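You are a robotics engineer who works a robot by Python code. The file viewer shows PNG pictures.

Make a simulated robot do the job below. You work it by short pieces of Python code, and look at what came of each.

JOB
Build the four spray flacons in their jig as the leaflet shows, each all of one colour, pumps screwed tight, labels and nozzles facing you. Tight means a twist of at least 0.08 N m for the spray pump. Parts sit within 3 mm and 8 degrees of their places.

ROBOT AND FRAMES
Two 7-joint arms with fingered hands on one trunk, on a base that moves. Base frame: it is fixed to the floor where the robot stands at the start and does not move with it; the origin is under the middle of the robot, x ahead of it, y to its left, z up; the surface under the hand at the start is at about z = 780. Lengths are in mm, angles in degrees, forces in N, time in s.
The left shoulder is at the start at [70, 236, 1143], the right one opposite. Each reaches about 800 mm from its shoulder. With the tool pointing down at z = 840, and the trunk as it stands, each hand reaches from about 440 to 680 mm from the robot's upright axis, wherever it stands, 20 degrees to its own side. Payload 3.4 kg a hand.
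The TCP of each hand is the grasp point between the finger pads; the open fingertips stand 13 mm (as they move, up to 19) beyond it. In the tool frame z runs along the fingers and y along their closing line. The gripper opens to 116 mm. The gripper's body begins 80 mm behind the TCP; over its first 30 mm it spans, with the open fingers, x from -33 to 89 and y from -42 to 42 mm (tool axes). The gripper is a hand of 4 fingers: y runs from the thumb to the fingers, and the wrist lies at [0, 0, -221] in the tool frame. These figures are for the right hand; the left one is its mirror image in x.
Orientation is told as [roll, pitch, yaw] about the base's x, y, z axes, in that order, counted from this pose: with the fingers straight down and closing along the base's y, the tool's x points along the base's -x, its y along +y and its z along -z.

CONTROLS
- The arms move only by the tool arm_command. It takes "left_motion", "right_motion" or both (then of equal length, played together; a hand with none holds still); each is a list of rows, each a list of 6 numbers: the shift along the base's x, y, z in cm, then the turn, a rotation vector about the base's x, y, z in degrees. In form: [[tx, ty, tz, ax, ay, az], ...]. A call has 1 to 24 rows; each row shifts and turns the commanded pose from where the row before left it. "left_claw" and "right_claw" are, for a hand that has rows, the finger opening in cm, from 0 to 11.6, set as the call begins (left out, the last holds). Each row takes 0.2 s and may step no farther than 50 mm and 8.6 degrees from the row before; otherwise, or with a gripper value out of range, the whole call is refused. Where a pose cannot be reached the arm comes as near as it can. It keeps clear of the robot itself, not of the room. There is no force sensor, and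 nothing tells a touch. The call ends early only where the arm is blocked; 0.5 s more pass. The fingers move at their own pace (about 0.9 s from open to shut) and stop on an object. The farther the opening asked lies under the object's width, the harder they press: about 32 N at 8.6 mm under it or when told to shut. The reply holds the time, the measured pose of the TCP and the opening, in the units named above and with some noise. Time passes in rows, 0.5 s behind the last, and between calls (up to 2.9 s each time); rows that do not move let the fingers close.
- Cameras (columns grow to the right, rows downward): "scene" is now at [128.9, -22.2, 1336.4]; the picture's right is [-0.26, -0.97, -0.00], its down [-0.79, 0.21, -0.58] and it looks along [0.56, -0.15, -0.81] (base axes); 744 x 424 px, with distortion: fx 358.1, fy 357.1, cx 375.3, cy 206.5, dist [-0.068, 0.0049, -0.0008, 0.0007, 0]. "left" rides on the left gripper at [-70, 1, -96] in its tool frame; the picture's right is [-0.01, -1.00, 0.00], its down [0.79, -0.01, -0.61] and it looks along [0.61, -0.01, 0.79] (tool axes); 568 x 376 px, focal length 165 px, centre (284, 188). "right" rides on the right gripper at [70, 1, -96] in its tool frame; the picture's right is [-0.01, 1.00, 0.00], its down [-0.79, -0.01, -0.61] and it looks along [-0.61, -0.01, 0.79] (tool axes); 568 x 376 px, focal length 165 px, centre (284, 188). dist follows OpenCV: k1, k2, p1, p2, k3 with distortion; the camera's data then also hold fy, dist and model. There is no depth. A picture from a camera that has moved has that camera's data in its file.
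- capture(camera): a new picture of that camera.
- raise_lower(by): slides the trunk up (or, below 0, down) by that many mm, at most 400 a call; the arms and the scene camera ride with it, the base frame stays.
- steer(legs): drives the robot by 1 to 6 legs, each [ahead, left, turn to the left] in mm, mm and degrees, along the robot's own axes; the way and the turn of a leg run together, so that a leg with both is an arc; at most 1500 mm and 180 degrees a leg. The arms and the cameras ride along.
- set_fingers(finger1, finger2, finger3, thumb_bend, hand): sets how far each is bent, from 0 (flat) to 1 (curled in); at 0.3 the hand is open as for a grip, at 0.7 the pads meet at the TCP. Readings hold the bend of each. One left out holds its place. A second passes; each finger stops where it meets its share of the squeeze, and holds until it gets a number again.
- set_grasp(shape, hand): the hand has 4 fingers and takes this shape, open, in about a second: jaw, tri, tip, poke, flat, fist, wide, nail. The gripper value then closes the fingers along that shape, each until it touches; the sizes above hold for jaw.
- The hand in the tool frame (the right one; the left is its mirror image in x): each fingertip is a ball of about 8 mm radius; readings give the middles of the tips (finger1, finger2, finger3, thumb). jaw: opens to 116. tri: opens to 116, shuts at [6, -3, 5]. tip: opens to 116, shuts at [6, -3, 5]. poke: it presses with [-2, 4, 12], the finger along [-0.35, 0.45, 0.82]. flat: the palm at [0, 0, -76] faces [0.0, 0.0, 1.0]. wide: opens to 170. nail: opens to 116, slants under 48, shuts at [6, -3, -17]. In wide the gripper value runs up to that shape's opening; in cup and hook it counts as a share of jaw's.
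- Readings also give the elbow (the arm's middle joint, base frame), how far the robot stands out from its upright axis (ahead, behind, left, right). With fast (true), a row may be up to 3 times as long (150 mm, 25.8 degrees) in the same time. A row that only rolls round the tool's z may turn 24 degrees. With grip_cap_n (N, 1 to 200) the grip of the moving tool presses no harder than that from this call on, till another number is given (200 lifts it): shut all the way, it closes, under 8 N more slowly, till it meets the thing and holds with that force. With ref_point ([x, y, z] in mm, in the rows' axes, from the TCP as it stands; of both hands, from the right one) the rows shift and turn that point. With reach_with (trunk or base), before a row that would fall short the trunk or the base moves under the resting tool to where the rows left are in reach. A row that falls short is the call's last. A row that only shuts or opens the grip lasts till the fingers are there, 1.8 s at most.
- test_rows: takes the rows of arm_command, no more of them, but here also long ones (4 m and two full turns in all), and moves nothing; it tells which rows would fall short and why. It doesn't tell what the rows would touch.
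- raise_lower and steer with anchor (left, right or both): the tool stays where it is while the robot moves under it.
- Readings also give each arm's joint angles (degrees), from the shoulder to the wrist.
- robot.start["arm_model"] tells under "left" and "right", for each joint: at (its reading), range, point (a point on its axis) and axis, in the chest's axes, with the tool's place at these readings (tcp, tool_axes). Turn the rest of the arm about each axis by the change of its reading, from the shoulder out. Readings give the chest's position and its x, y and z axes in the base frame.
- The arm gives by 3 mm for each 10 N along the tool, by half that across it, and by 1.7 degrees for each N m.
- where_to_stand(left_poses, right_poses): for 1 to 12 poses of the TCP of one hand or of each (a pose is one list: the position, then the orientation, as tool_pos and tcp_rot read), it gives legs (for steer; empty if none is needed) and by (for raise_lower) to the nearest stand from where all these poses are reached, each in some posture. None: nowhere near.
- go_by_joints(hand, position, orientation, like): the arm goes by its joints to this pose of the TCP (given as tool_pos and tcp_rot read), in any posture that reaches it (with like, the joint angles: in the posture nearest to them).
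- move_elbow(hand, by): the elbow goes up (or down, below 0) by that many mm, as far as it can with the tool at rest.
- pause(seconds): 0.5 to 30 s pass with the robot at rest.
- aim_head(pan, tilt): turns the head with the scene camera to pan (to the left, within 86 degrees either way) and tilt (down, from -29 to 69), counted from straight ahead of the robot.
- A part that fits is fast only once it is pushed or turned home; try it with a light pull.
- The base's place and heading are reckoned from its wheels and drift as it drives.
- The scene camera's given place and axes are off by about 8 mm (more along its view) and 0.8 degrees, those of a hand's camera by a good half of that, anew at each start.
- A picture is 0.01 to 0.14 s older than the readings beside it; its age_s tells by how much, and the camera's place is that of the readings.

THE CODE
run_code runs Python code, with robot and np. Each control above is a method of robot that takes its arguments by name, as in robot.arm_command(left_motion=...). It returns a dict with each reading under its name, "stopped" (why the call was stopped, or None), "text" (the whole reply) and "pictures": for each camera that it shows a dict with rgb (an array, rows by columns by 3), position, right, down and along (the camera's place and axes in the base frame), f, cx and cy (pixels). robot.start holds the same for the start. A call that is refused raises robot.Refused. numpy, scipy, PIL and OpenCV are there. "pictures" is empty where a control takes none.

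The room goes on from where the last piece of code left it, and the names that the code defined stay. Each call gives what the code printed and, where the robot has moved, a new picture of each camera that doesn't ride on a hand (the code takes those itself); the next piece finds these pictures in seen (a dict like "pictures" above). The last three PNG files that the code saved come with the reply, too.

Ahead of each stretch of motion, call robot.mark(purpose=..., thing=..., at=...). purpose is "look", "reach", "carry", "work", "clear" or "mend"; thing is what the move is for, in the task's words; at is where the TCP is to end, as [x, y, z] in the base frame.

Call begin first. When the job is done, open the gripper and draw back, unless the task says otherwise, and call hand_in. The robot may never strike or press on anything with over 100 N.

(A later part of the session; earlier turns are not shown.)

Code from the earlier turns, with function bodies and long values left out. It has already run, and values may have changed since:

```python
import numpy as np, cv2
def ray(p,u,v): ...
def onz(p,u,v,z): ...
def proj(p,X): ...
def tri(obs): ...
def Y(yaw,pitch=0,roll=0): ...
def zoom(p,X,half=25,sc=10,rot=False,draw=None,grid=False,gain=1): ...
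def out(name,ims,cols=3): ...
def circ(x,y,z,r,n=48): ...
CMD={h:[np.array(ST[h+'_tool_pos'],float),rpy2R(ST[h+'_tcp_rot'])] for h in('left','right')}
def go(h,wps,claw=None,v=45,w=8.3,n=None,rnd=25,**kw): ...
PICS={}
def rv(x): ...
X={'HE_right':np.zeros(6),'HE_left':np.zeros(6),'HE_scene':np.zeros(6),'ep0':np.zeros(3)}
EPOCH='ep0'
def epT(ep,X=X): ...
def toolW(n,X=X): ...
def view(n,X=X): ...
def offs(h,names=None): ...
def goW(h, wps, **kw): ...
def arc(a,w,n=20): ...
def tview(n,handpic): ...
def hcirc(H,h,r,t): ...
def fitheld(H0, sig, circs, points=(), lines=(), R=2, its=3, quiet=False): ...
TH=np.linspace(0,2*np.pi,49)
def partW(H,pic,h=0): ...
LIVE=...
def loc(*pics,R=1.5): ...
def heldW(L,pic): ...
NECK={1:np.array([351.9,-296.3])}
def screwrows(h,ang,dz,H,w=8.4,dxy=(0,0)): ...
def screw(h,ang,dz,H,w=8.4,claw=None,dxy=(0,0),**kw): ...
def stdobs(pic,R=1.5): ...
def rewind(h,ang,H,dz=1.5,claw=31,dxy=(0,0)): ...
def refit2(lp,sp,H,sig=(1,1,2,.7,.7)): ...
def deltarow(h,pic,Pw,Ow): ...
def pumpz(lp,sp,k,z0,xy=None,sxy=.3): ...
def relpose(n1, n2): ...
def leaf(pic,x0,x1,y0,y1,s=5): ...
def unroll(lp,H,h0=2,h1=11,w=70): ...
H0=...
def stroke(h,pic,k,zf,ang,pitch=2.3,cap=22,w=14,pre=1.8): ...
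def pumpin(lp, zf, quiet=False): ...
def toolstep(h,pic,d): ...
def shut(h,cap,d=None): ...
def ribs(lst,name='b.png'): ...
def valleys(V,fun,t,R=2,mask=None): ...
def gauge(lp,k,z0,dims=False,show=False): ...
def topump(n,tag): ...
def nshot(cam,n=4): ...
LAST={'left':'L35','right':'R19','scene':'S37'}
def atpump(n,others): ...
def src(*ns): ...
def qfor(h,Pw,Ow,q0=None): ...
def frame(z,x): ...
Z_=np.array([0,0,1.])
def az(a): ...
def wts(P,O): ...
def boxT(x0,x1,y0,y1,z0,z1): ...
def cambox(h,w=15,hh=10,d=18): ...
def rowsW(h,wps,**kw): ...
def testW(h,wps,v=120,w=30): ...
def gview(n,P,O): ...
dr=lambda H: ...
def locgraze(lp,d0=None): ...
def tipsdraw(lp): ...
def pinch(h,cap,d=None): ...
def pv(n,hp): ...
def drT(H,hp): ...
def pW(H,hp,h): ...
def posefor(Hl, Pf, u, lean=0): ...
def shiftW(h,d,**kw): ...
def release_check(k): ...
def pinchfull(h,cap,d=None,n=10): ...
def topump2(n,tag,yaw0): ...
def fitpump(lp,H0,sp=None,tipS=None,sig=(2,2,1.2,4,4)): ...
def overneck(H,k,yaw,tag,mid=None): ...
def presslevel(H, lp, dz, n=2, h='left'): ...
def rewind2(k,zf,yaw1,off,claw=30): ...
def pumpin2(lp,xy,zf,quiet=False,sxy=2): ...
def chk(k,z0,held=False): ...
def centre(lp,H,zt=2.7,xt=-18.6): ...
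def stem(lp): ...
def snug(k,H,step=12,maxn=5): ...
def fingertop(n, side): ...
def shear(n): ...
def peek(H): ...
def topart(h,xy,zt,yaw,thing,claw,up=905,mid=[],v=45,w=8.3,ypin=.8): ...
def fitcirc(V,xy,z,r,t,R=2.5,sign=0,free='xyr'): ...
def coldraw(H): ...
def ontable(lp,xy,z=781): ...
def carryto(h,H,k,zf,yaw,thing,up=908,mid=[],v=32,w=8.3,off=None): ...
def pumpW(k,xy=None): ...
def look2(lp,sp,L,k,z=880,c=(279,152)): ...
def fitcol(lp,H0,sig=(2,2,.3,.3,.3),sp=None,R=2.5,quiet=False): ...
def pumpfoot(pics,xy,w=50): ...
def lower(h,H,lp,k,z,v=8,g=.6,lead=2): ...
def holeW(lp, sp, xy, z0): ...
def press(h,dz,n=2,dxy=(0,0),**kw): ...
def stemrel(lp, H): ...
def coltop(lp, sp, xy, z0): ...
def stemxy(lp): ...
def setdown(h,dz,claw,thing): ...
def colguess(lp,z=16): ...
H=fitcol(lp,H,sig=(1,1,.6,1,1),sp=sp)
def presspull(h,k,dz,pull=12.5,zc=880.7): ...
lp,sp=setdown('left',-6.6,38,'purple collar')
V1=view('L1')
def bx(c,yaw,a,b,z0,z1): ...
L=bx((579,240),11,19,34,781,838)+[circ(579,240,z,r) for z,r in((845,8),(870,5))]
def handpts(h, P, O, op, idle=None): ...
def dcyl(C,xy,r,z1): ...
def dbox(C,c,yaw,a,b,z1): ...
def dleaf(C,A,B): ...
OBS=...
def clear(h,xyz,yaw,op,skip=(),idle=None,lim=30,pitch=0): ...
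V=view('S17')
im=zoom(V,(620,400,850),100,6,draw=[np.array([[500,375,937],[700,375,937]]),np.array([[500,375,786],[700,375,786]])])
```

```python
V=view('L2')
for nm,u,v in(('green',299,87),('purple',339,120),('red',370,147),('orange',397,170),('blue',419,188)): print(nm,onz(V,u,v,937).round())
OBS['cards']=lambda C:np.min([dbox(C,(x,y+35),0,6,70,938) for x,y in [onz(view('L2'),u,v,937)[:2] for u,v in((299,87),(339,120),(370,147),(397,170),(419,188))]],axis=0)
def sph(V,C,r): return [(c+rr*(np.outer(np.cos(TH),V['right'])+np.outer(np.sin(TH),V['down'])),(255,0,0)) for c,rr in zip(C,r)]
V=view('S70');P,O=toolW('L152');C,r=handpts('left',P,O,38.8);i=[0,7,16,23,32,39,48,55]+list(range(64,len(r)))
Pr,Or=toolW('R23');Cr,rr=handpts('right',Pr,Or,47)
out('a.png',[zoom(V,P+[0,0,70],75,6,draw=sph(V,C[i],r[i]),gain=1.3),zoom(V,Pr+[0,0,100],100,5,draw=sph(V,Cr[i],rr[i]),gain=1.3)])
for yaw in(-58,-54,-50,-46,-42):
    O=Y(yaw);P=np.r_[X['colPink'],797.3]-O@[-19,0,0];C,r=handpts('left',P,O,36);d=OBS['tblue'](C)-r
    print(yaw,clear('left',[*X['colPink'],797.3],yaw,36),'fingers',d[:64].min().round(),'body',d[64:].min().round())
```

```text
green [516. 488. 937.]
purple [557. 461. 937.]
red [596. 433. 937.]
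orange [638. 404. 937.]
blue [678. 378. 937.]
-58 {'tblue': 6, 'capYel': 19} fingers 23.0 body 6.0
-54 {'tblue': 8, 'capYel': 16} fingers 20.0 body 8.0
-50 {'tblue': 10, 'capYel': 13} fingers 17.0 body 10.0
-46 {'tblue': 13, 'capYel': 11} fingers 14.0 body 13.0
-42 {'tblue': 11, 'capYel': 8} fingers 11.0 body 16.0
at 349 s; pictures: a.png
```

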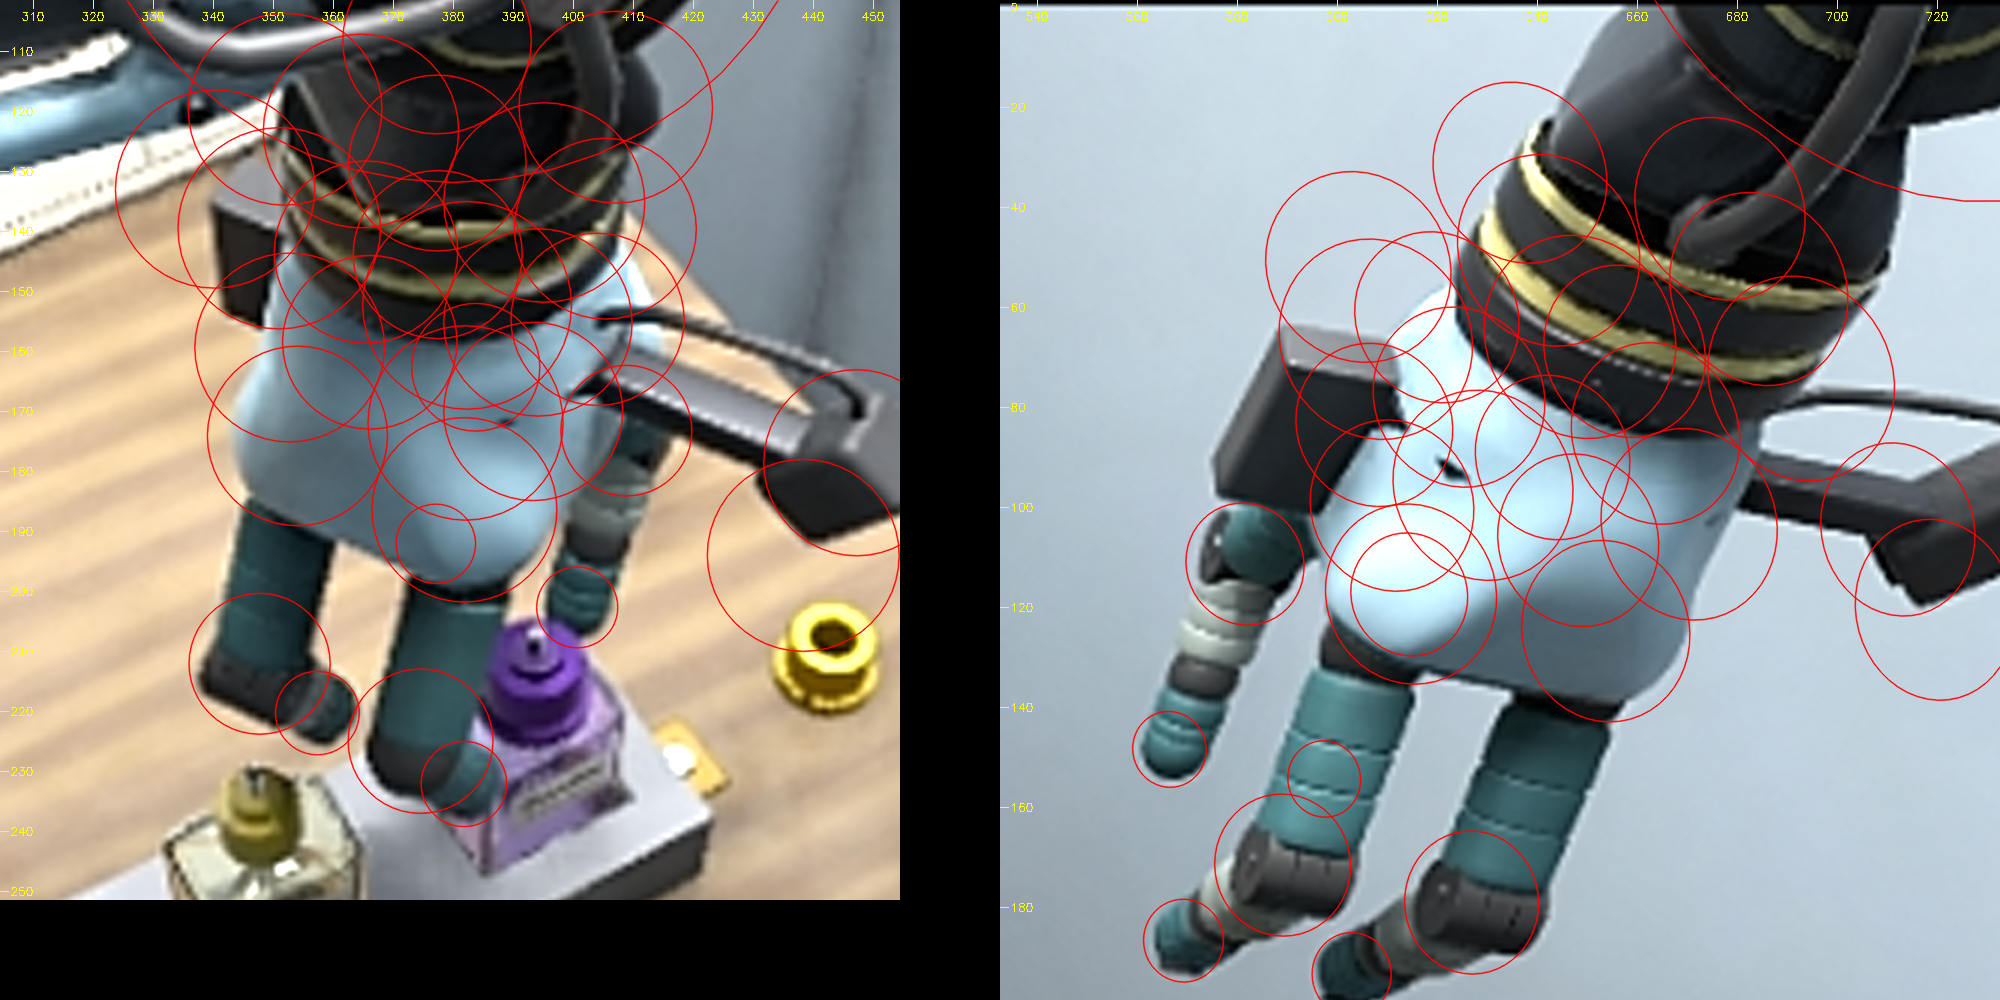

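```python
h='left';yaw=-50;O=Y(yaw);Q=np.r_[X['colPink'],797.3]-O@[-19,.8,0]
P=toolW(LAST[h])[0]
wps=[([P[0],P[1],925],None),([Q[0]-12,Q[1],925],O),([Q[0],Q[1],860],None),([Q[0],Q[1],826],None)]
testW(h,wps+[(Q,None)])
```

```text
10
every row is in reach
left fingertips at the last pose, as now bent (base frame): [[591.0, 320.0, 792.0], [566.0, 348.0, 791.0], [526.0, 315.0, 792.0], [550.0, 285.0, 793.0]]
at 349 s; pictures: scene
```

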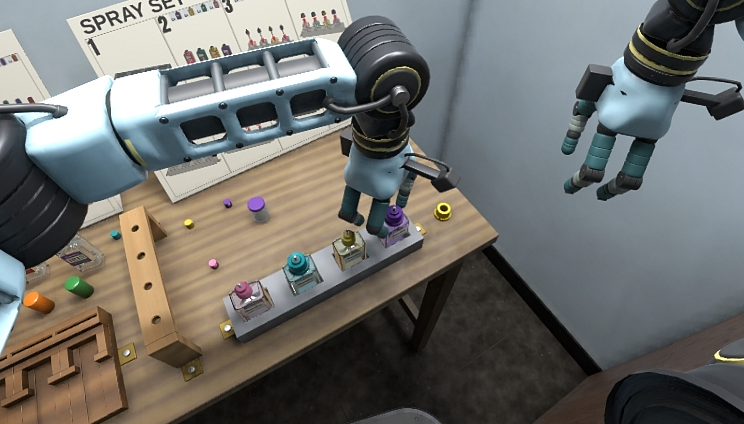

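```python
robot.mark(purpose='reach',thing='pink collar',at=[float(a) for a in Q])
goW(h,wps,v=48,rnd=20)
lp=nshot('left');LIVE.remove('colPinkH');loc(lp);print(offs(h,[lp]))
H0=ontable(lp,X['colPink']);print(H0);H=fitcol(lp,H0,sig=(3,3,.5,.3,.3));print(partW(H,lp))
V=view(lp);im=zoom(V,(284,170),170,3,gain=1.1,draw=heldW(coldraw(H),lp))
out('a.png',[im,zoom(V,partW(H,lp,10),45,11,draw=heldW(coldraw(H),lp))])
```

```text
left pos [558.2 318.3 823.2] rot [  0.   -0.6 -49.8] w 38.7 | meas-cmd [-0.16  0.66 -2.1 ] [-0.26, -0.09, 0.38] 
   q [  78.9   81.7  -84.7   56.1  -87.6   84.  -150.8] elbow [ 263.7  231.6 1075.1] chest [   3.1 -215.8 1085.2] t 354.5
Traceback (most recent call last):
  File "code205", line 3, in <module>
    lp=nshot('left');LIVE.remove('colPinkH');loc(lp);print(offs(h,[lp]))
                                             ~~~^^^^
  File "code59", line 29, in loc
    g=[stdobs(p,R if it==0 else 1.2) for p in pics];Rr=ba(pics=pics,free=[],verbose=False,its=5)
                                                       ~~^^^^^^^^^^^^^^^^^^^^^^^^^^^^^^^^^^^^^^^
  File "code16", line 13, in ba
    x=np.concatenate([X[k] for k in keys]).astype(float)
      ~~~~~~~~~~~~~~^^^^^^^^^^^^^^^^^^^^^^
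ValueError: need at least one array to concatenate
at 355 s; pictures: scene
```

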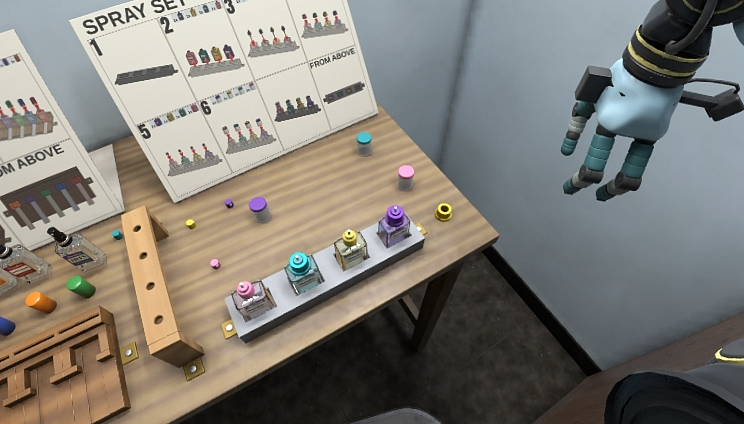

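```python
sp=nshot('scene');loc(sp);SCLEAR=sp
H0=ontable(lp,X['colPink']);print(H0);H=fitcol(lp,H0,sig=(3,3,.5,.3,.3));print(partW(H,lp))
V=view(lp);im=zoom(V,(284,170),170,3,gain=1.1,draw=heldW(coldraw(H),lp)+[circ(*X['capYel'],816.5,13.2)])
out('a.png',[im,zoom(V,partW(H,lp,10),45,10,draw=heldW(coldraw(H),lp))])
```

```text
S71 d [ 0.02 -0.11  0.18 -0.02 -0.02  0.02] med 0.11 ['jigtop', 'capTeal', 'capPink', 'colYelH', 'actPink', 'actYel', 'actPur']
[-20.27   0.57  42.79  -0.61  -0.02]
L153 collar [-19.22   1.72  43.65  -3.11  -0.02] pinch [-21.37   1.7    4.06] tips [[-18.8, 27.3, 5.1], [-19.3, -27.1, 4.4]]
[573.87 303.69 780.13]
at 355 s; pictures: none, as the robot has not moved
```

```python
H2=fitcol(lp,H0,sig=(3,3,2,.1,.1));print(partW(H2,lp))
im=zoom(V,(284,170),160,3,gain=1.1,draw=heldW(coldraw(H),lp)+[circ(*X['capYel'],816.5,13.2)])
out('a.png',[im,zoom(V,partW(H,lp,10),32,15,draw=heldW(coldraw(H2),lp))])
```

```text
L153 collar [-18.26   1.83  47.5   -0.65  -0.02] pinch [-18.76   1.81   4.  ] tips [[-18.8, 27.3, 5.1], [-19.3, -27.1, 4.4]]
[573.36 304.46 776.27]
at 355 s; pictures: a.png
```

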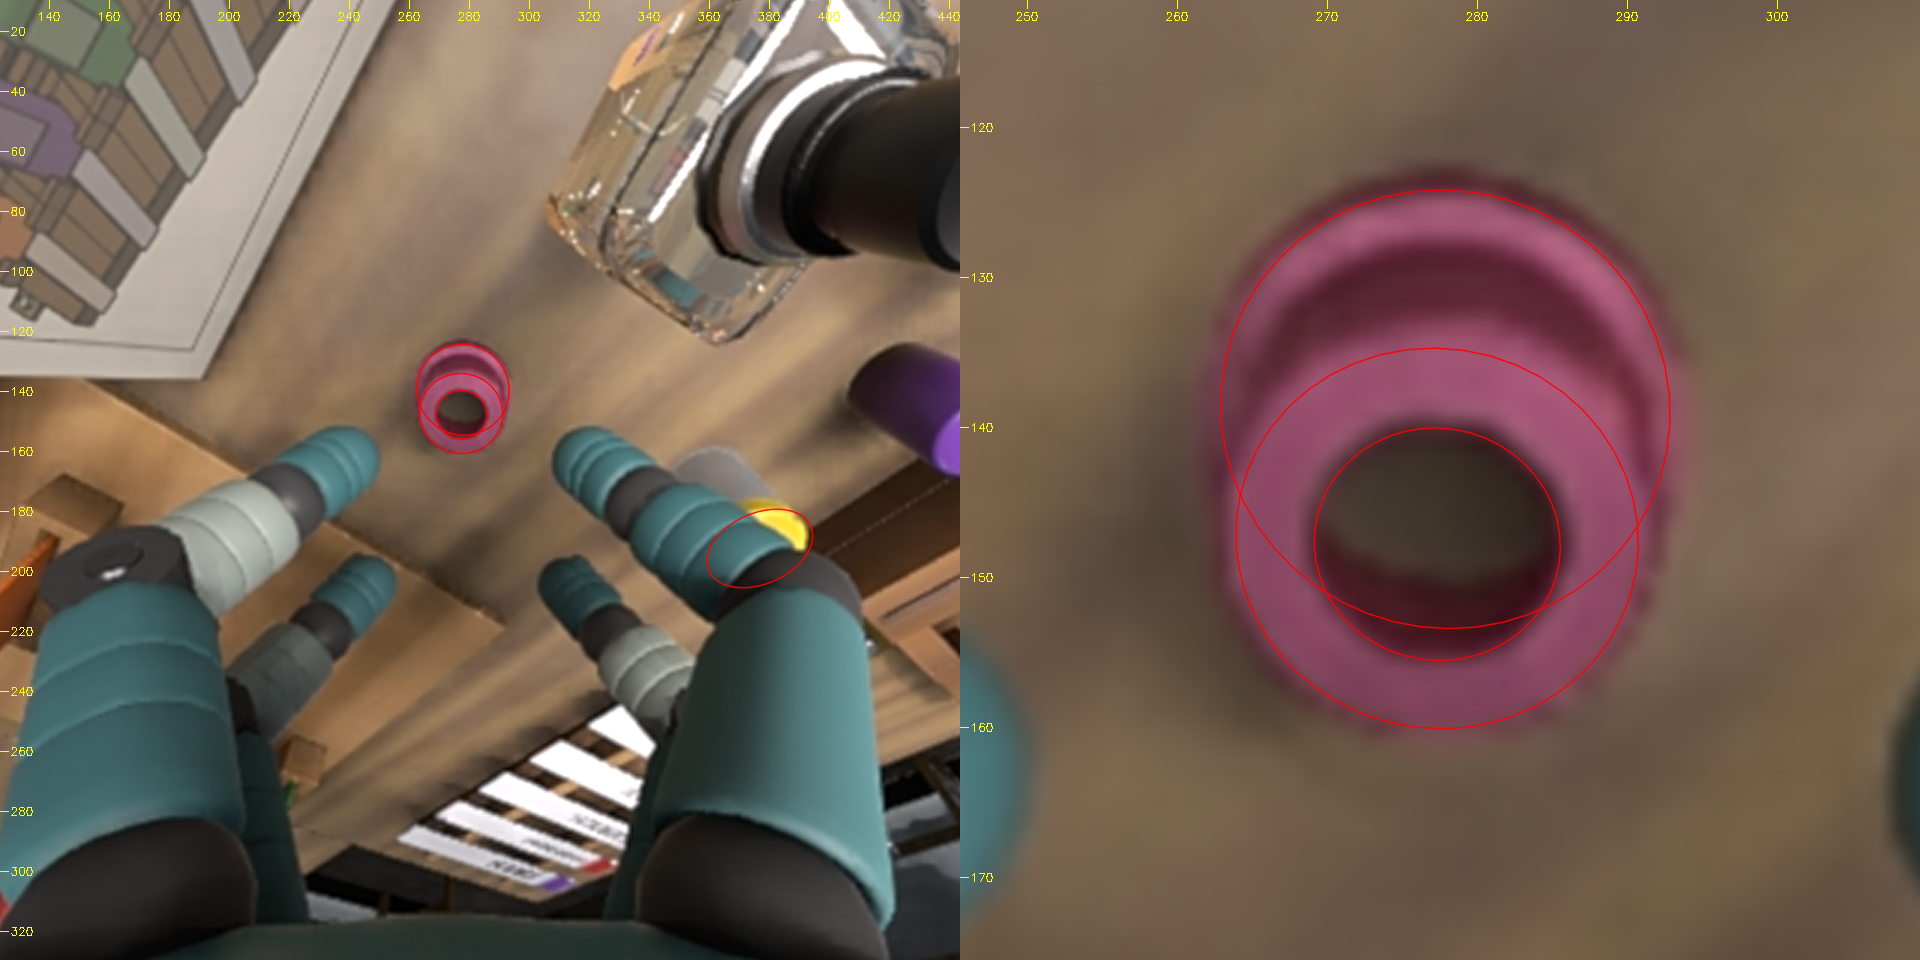

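```python
c,e=fitcirc(V,onz(V,277.6,147.3,799.3)[:2],799.3,6.5,np.linspace(0,2*np.pi,40),R=1.2,free='xyr');print(c,e)
H0=ontable(lp,c[:2]);H=fitcol(lp,H0,sig=(1,1,1.5,.2,.2),R=1.2);print(partW(H,lp))
print(onz(V,364,124,781),onz(V,306,78,781),onz(V,191,135,781))
xy=c[:2];P0=toolW(lp)[0];Ot=toolW(lp)[1]
Q=np.r_[xy,797.3]-Y(yaw)@[-18.8,.8,0];print(Q,P0)
t,R=epT(EPOCH)
go(h,[(CMD[h][0]+R.T@np.r_[(Q-P0)[:2],-12],None),(CMD[h][0]+R.T@(Q-P0),None)],v=14,rnd=4)
lp=nshot('left');V=view(lp);print(toolW(lp)[0])
H=fitcol(lp,ontable(lp,xy),sig=(2,2,1,.3,.3),R=1.5);print(partW(H,lp))
out('a.png',[zoom(V,(284,170),160,3,gain=1.1),zoom(V,partW(H,lp,10),48,10,draw=heldW(coldraw(H),lp)+tipsdraw(lp))])
```

```text
[574.74 302.57 799.3    6.54] 0.09
L153 collar [-20.54   1.76  43.01  -0.62  -0.06] pinch [-20.97   1.72   4.  ] tips [[-18.8, 27.3, 5.1], [-19.3, -27.1, 4.4]]
[574.74 302.7  780.78]
[529.78 247.93 781.  ] [587.41 256.47 781.  ] [632.13 347.17 781.  ]
[562.04 316.46 797.3 ] [559.92 317.68 823.57]
left pos [559.6 316.6 799.7] rot [ -0.1  -0.7 -49.9] w 38.7 | meas-cmd [-0.88  0.17  0.67] [-0.4, -0.07, 0.28] 
   q [  77.9   80.5  -86.7   54.4  -86.    81.5 -151.4] elbow [ 269.8  229.8 1064.7] chest [   4.  -216.2 1076.7] t 355.5
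[561.84 315.73 799.76]
L154 collar [-18.56   0.66  17.91  -0.71  -0.22] pinch [-18.73   0.6    4.  ] tips [[-18.8, 27.3, 5.1], [-19.3, -27.1, 4.4]]
[574.37 301.73 782.06]
at 355 s; pictures: scene, a.png
```

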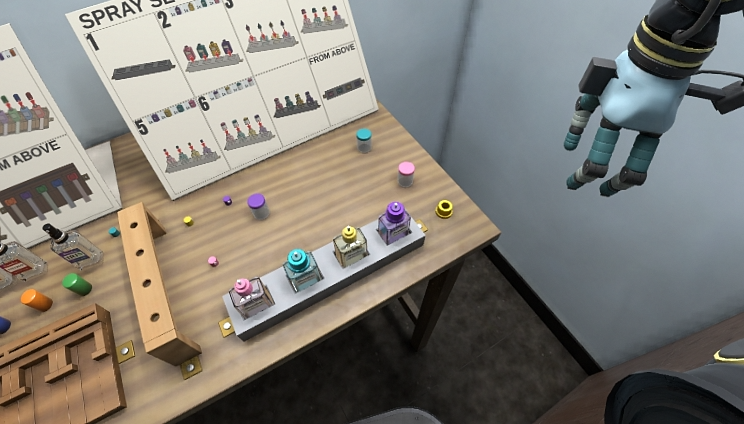

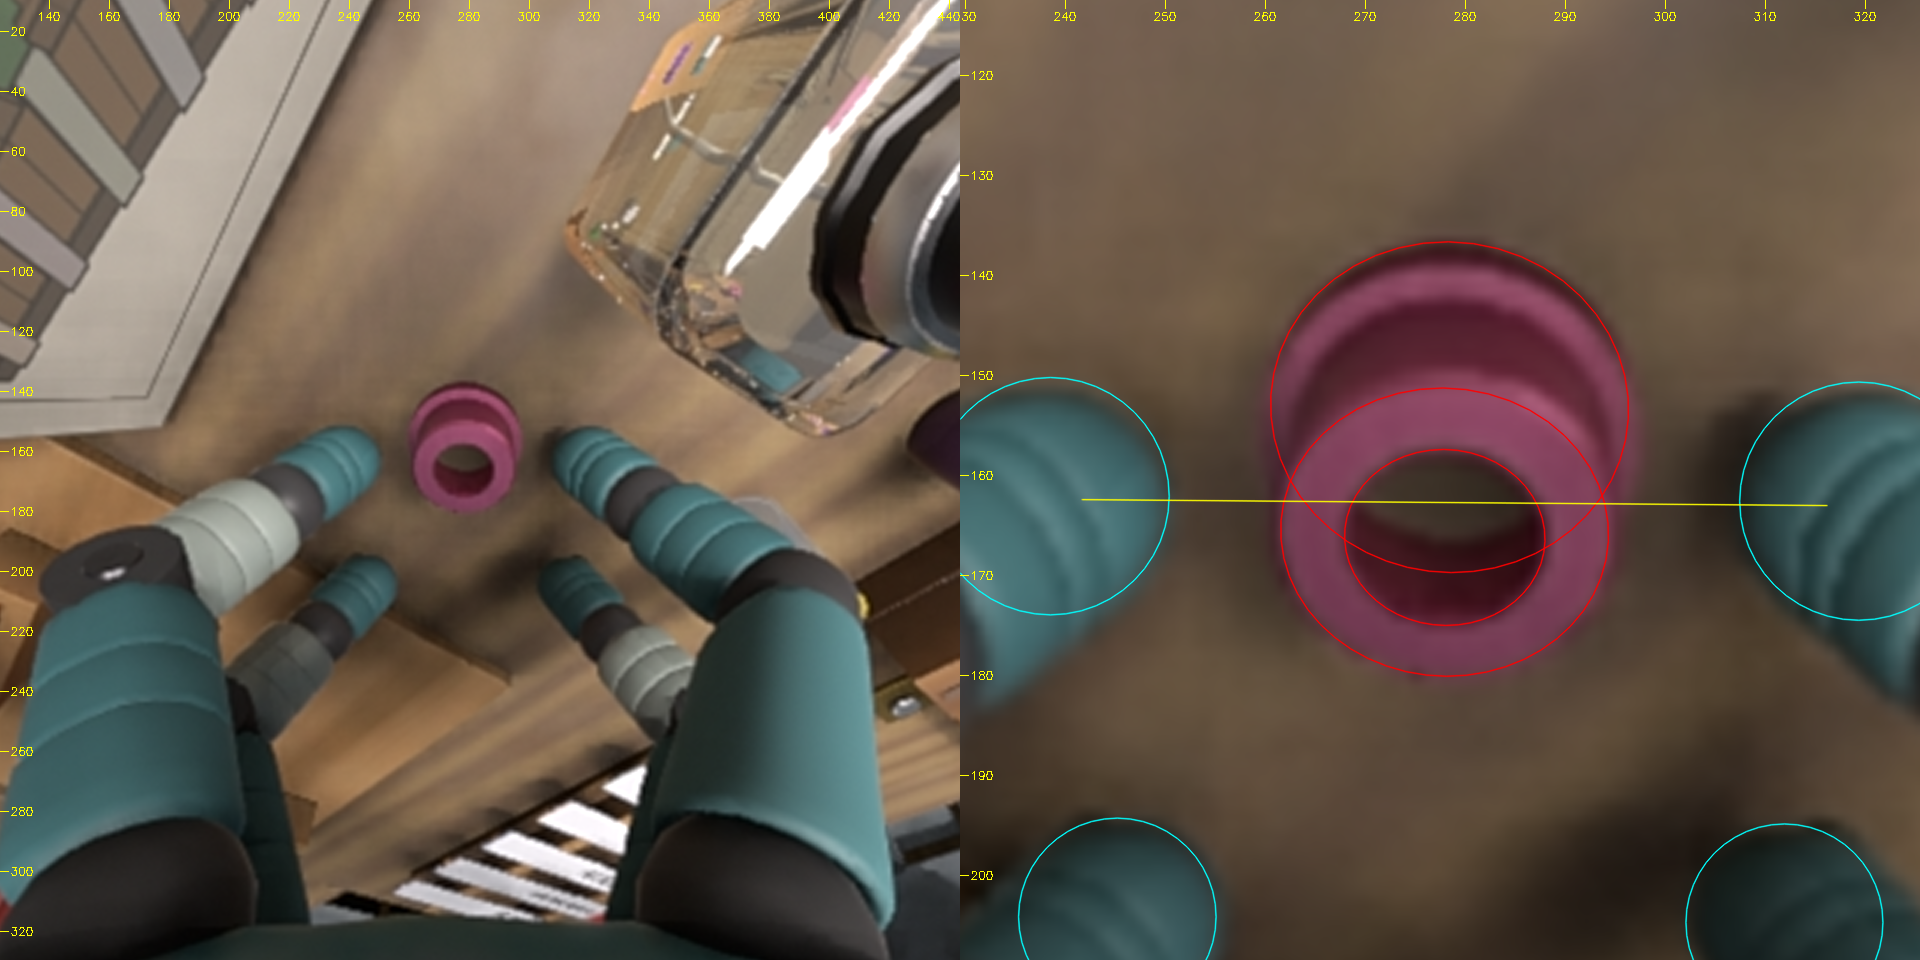

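```python
robot.mark(purpose='reach',thing='pink collar',at=[float(a) for a in Q])
pinchfull(h,16,[0,0,-2.1])
lp=nshot('left');V=view(lp);print(toolW(lp)[0])
H=fitcol(lp,colguess(lp,16.1),sig=(2,2,.6,1,1),R=1.5);print(partW(H,lp))
out('a.png',[zoom(V,partW(H,lp,10),48,10,draw=heldW(coldraw(H),lp)+tipsdraw(lp))])
```

```text
left pos [560.7 317.3 797. ] rot [ -0.1  -0.7 -49.9] w 14.0 | meas-cmd [0.22 0.87 0.07] [-0.4, -0.07, 0.28] 
   q [  77.5   80.3  -86.8   54.1  -85.8   81.1 -151.5] elbow [ 268.5  231.7 1061.5] chest [   4.  -216.1 1076.7] t 358.1
   tips [[-18.7, 15.7, 4.3], [19.1, 5.2, 4.9], [19.2, -7.7, 5.3], [-19.0, -19.2, 4.1]]
[562.23 315.9  796.55]
L155 collar [-17.2   -1.59  15.5   -0.37   0.28] pinch [-17.27  -1.53   4.  ] tips [[-18.7, 15.7, 4.3], [-19.0, -19.2, 4.1]]
[572.14 301.54 781.24]
at 358 s; pictures: scene, a.png
```

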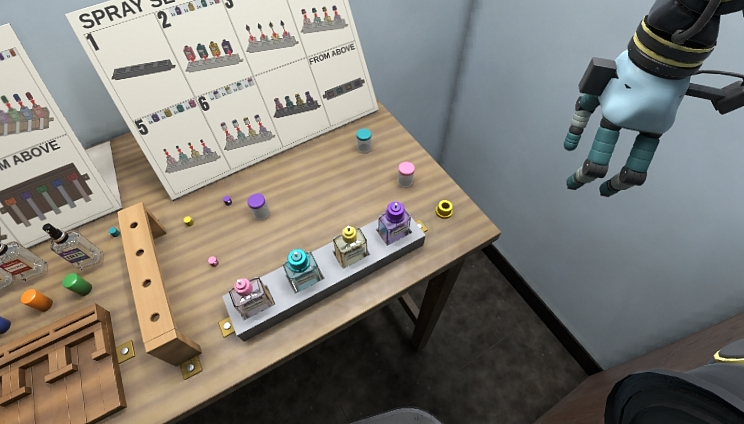

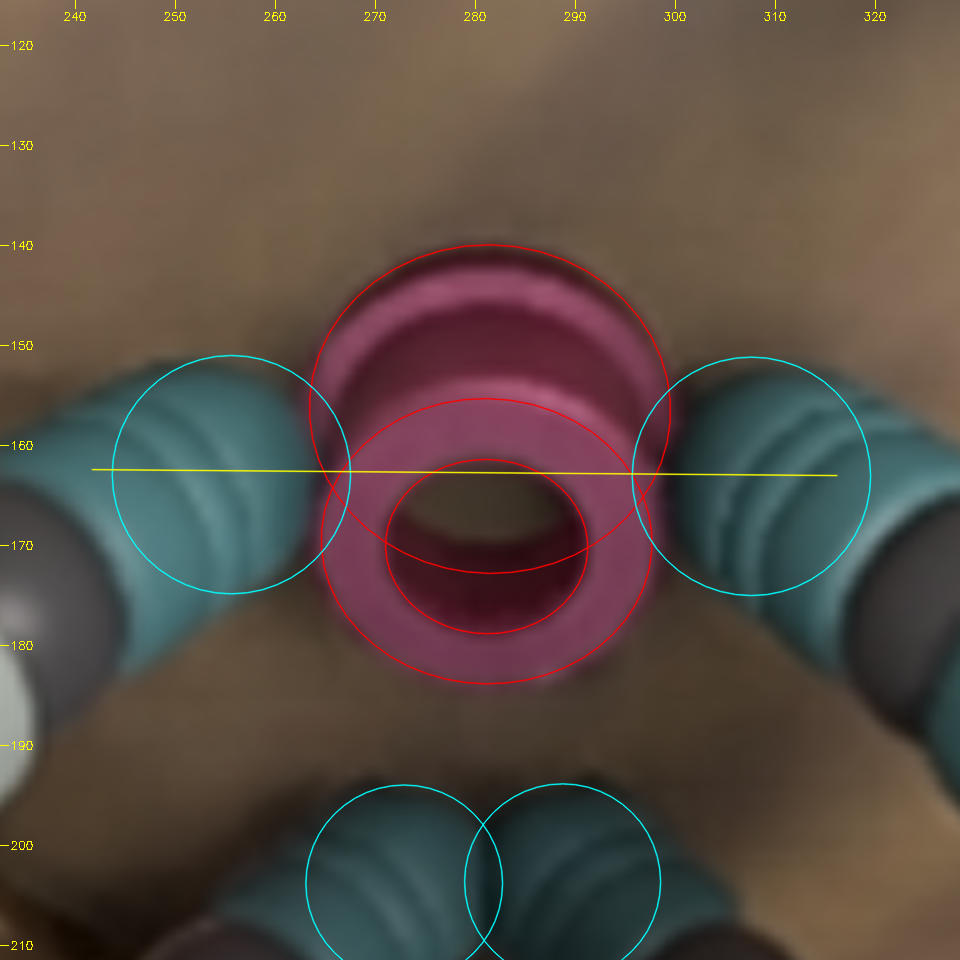

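```python
k=0;yaw=-150
lp,sp=carryto(h,H,k,885,yaw,'pink collar',up=922,v=38,off=[0.3,-1.2,0.5,0.2,0.3,0.4])
H=fitcol(lp,H,sig=(2,2,.6,1,1),sp=sp,R=2);print(partW(H,lp),NECK[k],pumpfoot([sp],NECK[k]))
look2(lp,sp,heldW(coldraw(H),lp)+pumpW(k),k)
```

```text
left pos [ 366.5 -216.7  900.2] rot [   0.3   -0.4 -149.6] w 13.6 | meas-cmd [ 0.3  -0.14  0.3 ] [0.17, 0.31, 0.58] 
   q [  90.3   41.1  -81.9  125.6  -84.9   96.1 -139.7] elbow [ 388.3   86.2 1085.5] chest [   4.1 -218.7 1079.4] t 363.2
L156 d [-0.16  0.31  0.05  0.01  0.01  0.03] med 0.10 ['jigtop']
S72 d [ 0.1  -0.12  0.29 -0.04 -0.    0.04] med 0.19 ['jigtop', 'capTeal', 'capPink', 'colYelH', 'actPink', 'actYel']
[[-0.36 -0.18  0.32  0.17  0.37  0.64]]
L156 collar [-17.11  -1.6   15.52   0.88   0.7 ] pinch [-16.93  -1.46   4.  ] tips [[-19.4, 12.6, 4.1], [-18.9, -18.0, 2.8]]
[ 350.33 -223.51  884.82] [ 350.91 -224.52] [ 350.28 -224.24]
at 363 s; pictures: scene, a.png
```

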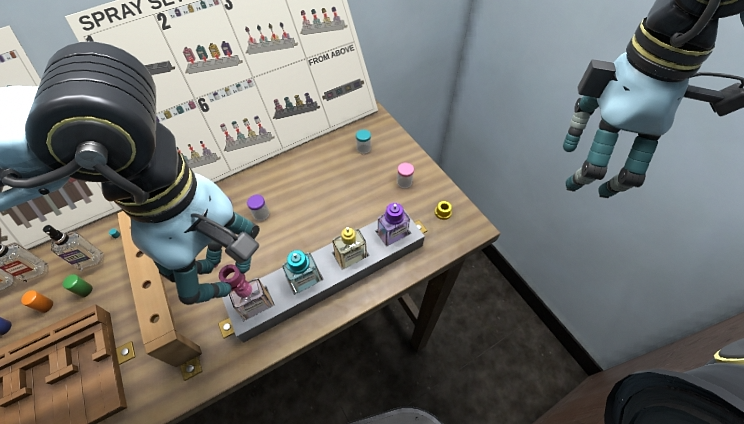

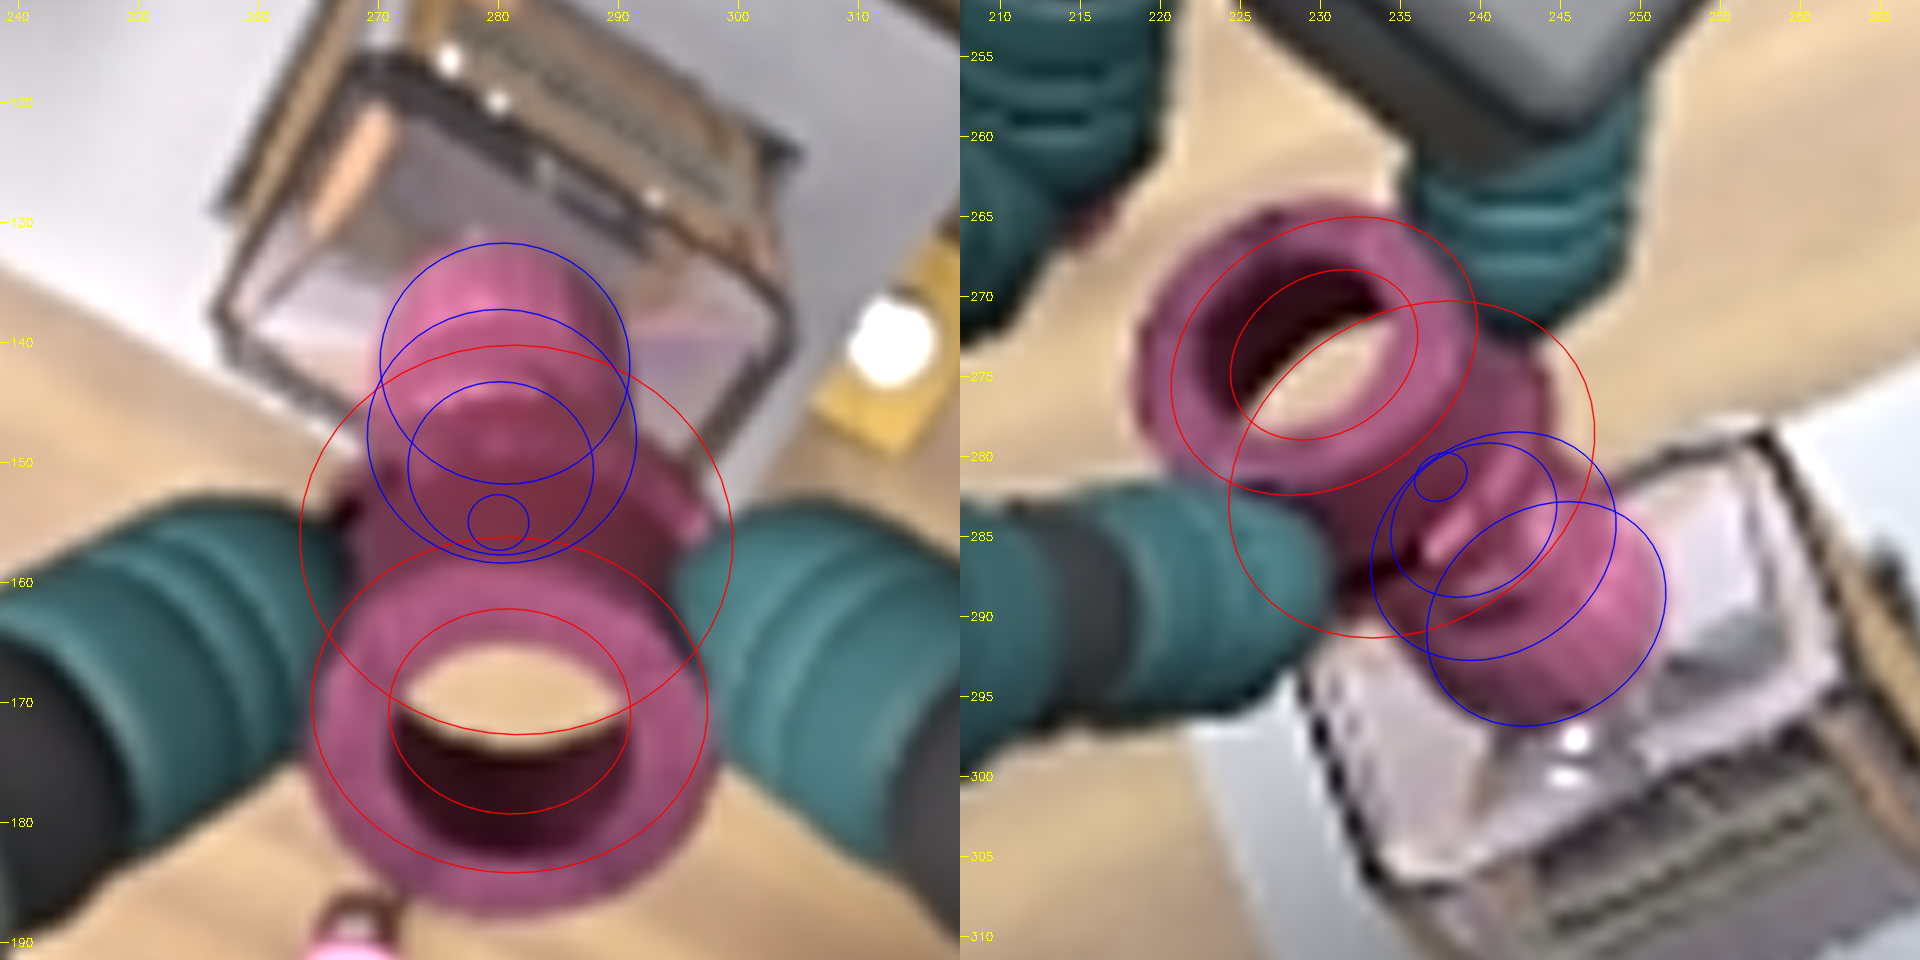

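```python
VL=tview(lp,lp);VS=tview(sp,lp)
pt=tri([(VL,281.3,174),(VS,227.7,273)]) if False else None
def tri2(L):
    A=np.zeros((3,3));b=np.zeros(3)
    for V,u,v in L:
        d=ray(V,u,v);d=d/np.linalg.norm(d);M=np.eye(3)-np.outer(d,d);A+=M;b+=M@V['position']
    return np.linalg.solve(A,b)
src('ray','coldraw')
pt=tri2([(VL,281.3,174),(VS,227.7,273)]);print(pt,proj(VL,pt),proj(VS,pt))
out('a.png',[zoom(view(lp),(281,165),40,12,gain=1.4),zoom(view(sp),(234,278),24,20,gain=1.4)])
```

```text
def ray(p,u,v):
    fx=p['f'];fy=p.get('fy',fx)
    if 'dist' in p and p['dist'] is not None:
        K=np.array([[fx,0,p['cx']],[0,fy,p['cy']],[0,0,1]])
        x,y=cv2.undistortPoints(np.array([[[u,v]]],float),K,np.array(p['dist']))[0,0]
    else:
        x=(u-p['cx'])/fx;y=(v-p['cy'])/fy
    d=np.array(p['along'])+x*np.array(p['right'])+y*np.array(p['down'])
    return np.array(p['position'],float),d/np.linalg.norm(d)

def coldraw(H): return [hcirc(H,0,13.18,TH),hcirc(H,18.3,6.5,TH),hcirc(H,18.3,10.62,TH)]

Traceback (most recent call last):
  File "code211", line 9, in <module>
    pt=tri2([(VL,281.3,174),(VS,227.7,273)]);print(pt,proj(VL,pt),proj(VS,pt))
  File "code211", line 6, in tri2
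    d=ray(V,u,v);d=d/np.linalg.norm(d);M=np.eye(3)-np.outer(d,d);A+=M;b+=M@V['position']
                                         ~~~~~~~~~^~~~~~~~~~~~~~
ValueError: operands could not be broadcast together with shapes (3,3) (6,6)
at 363 s; pictures: none, as the robot has not moved
```

```python
def tri2(L):
    A=np.zeros((3,3));b=np.zeros(3)
    for V,u,v in L:
        o,d=ray(V,u,v);M=np.eye(3)-np.outer(d,d);A+=M;b+=M@o
    return np.linalg.solve(A,b)
pt=tri2([(VL,281.3,174),(VS,227.7,273)]);print(pt,proj(VL,pt),proj(VS,pt))
out('a.png',[zoom(view(lp),(281,165),40,12,gain=1.4),zoom(view(sp),(234,278),24,20,gain=1.4)])
for p in('L137','L138','L146','L147','L155','L156'): print(p,PICS[p]['tips'].round(1).tolist())
```

```text
[-11.42  -1.54   1.59] [[281.27 174.49]] [[227.93 273.2 ]]
L137 [[-18.9, 17.7, 3.6], [19.0, 7.0, 4.0], [19.0, -4.4, 3.9], [-19.4, -14.6, 4.4]]
L138 [[-18.9, 17.7, 3.6], [19.0, 7.0, 4.0], [19.0, -4.4, 3.9], [-19.4, -14.6, 4.4]]
L146 [[-18.2, 19.9, 3.9], [18.9, 8.6, 3.2], [18.6, -3.2, 2.0], [-18.3, -12.2, 3.8]]
L147 [[-18.2, 19.9, 3.9], [18.9, 8.6, 3.2], [18.6, -3.2, 2.0], [-18.3, -12.2, 3.8]]
L155 [[-18.7, 15.7, 4.3], [19.1, 5.2, 4.9], [19.2, -7.7, 5.3], [-19.0, -19.2, 4.1]]
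L156 [[-19.4, 12.6, 4.1], [18.8, 4.0, 4.6], [19.0, -6.3, 5.2], [-18.9, -18.0, 2.8]]
at 363 s; pictures: a.png
```

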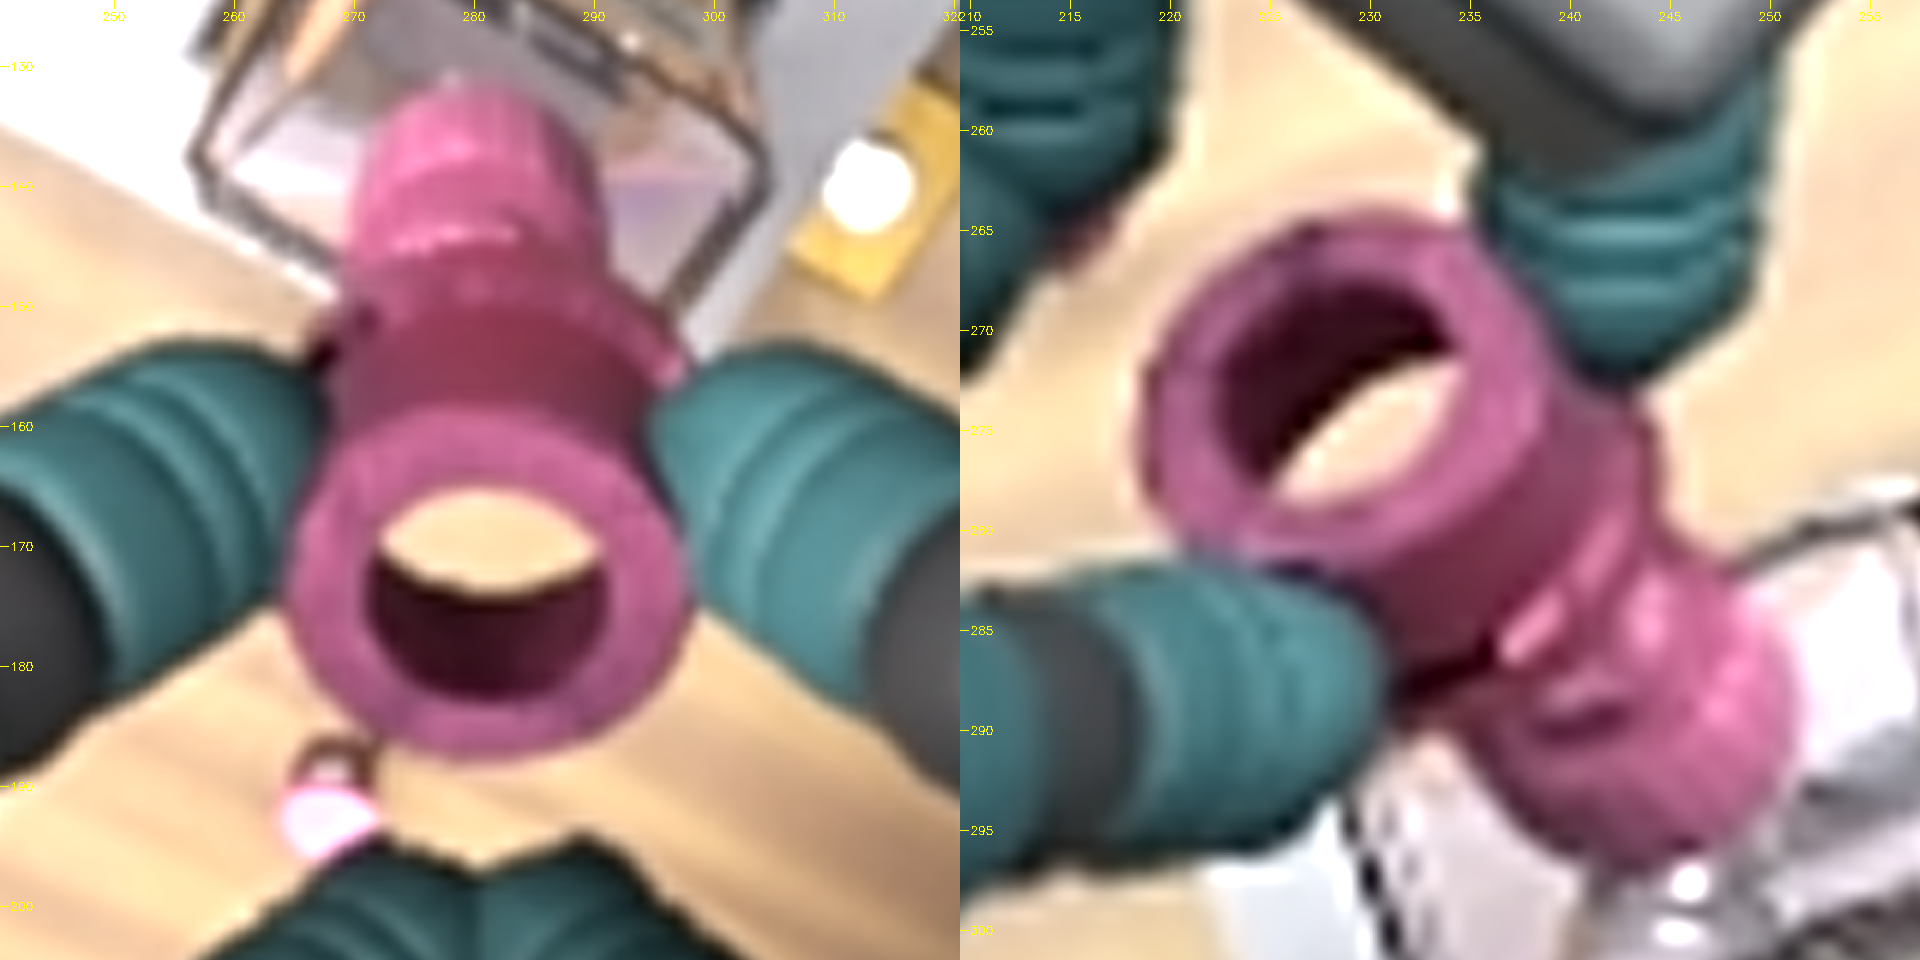

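```python
best=[]
for tx in(-10,0,10,20):
    up=np.array([np.tan(np.radians(tx)),0,-1]);up/=np.linalg.norm(up);H0=np.r_[pt-18.3*up,tx,0]
    b=np.arctan2(*(VS['position'][:2]-H0[:2])[::-1])
    cs=[(VL,18.3,6.5,arc(np.pi,180,40)),(VL,18.3,10.9,arc(0,80,30)),(VS,18.3,6.5,arc(b,180,40)),(VS,18.3,10.9,arc(b+np.pi,60,30)),(VL,0,13.18,np.r_[arc(np.pi-.75,10,8),arc(np.pi+.8,12,8)]),(VS,0,13.18,arc(b+.3,25,12))]
    Hn=fitheld(H0,np.array([3,3,3,8,5]),cs,R=1.5,its=4);best.append(Hn)
Hn=best[1]
out('a.png',[zoom(view(lp),(281,165),40,12,gain=1.4,draw=heldW(coldraw(Hn)+[hcirc(Hn,4.3,13.18,TH)],lp)),zoom(view(sp),(234,278),24,20,gain=1.4,draw=heldW(coldraw(Hn)+[hcirc(Hn,4.3,13.18,TH)],lp))])
print(partW(Hn,lp),partW(Hn,lp,18.3))
```

```text
held [ -8.04  -1.3   18.35 -13.54  -0.05] +- [0.3  0.15 0.58 0.67 0.62] med 0.42
held [-14.71  -1.78  14.12  -1.22   0.48] +- [0.24 0.15 0.42 0.71 0.64] med 0.31
held [-14.74  -1.77  14.09  -1.17   0.46] +- [0.24 0.15 0.42 0.72 0.64] med 0.34
held [-16.63  -1.77  20.42  15.32   1.9 ] +- [0.34 0.24 0.53 0.97 0.98] med 0.67
[ 352.32 -222.15  886.2 ] [ 352.14 -222.33  904.5 ]
at 363 s; pictures: a.png
```

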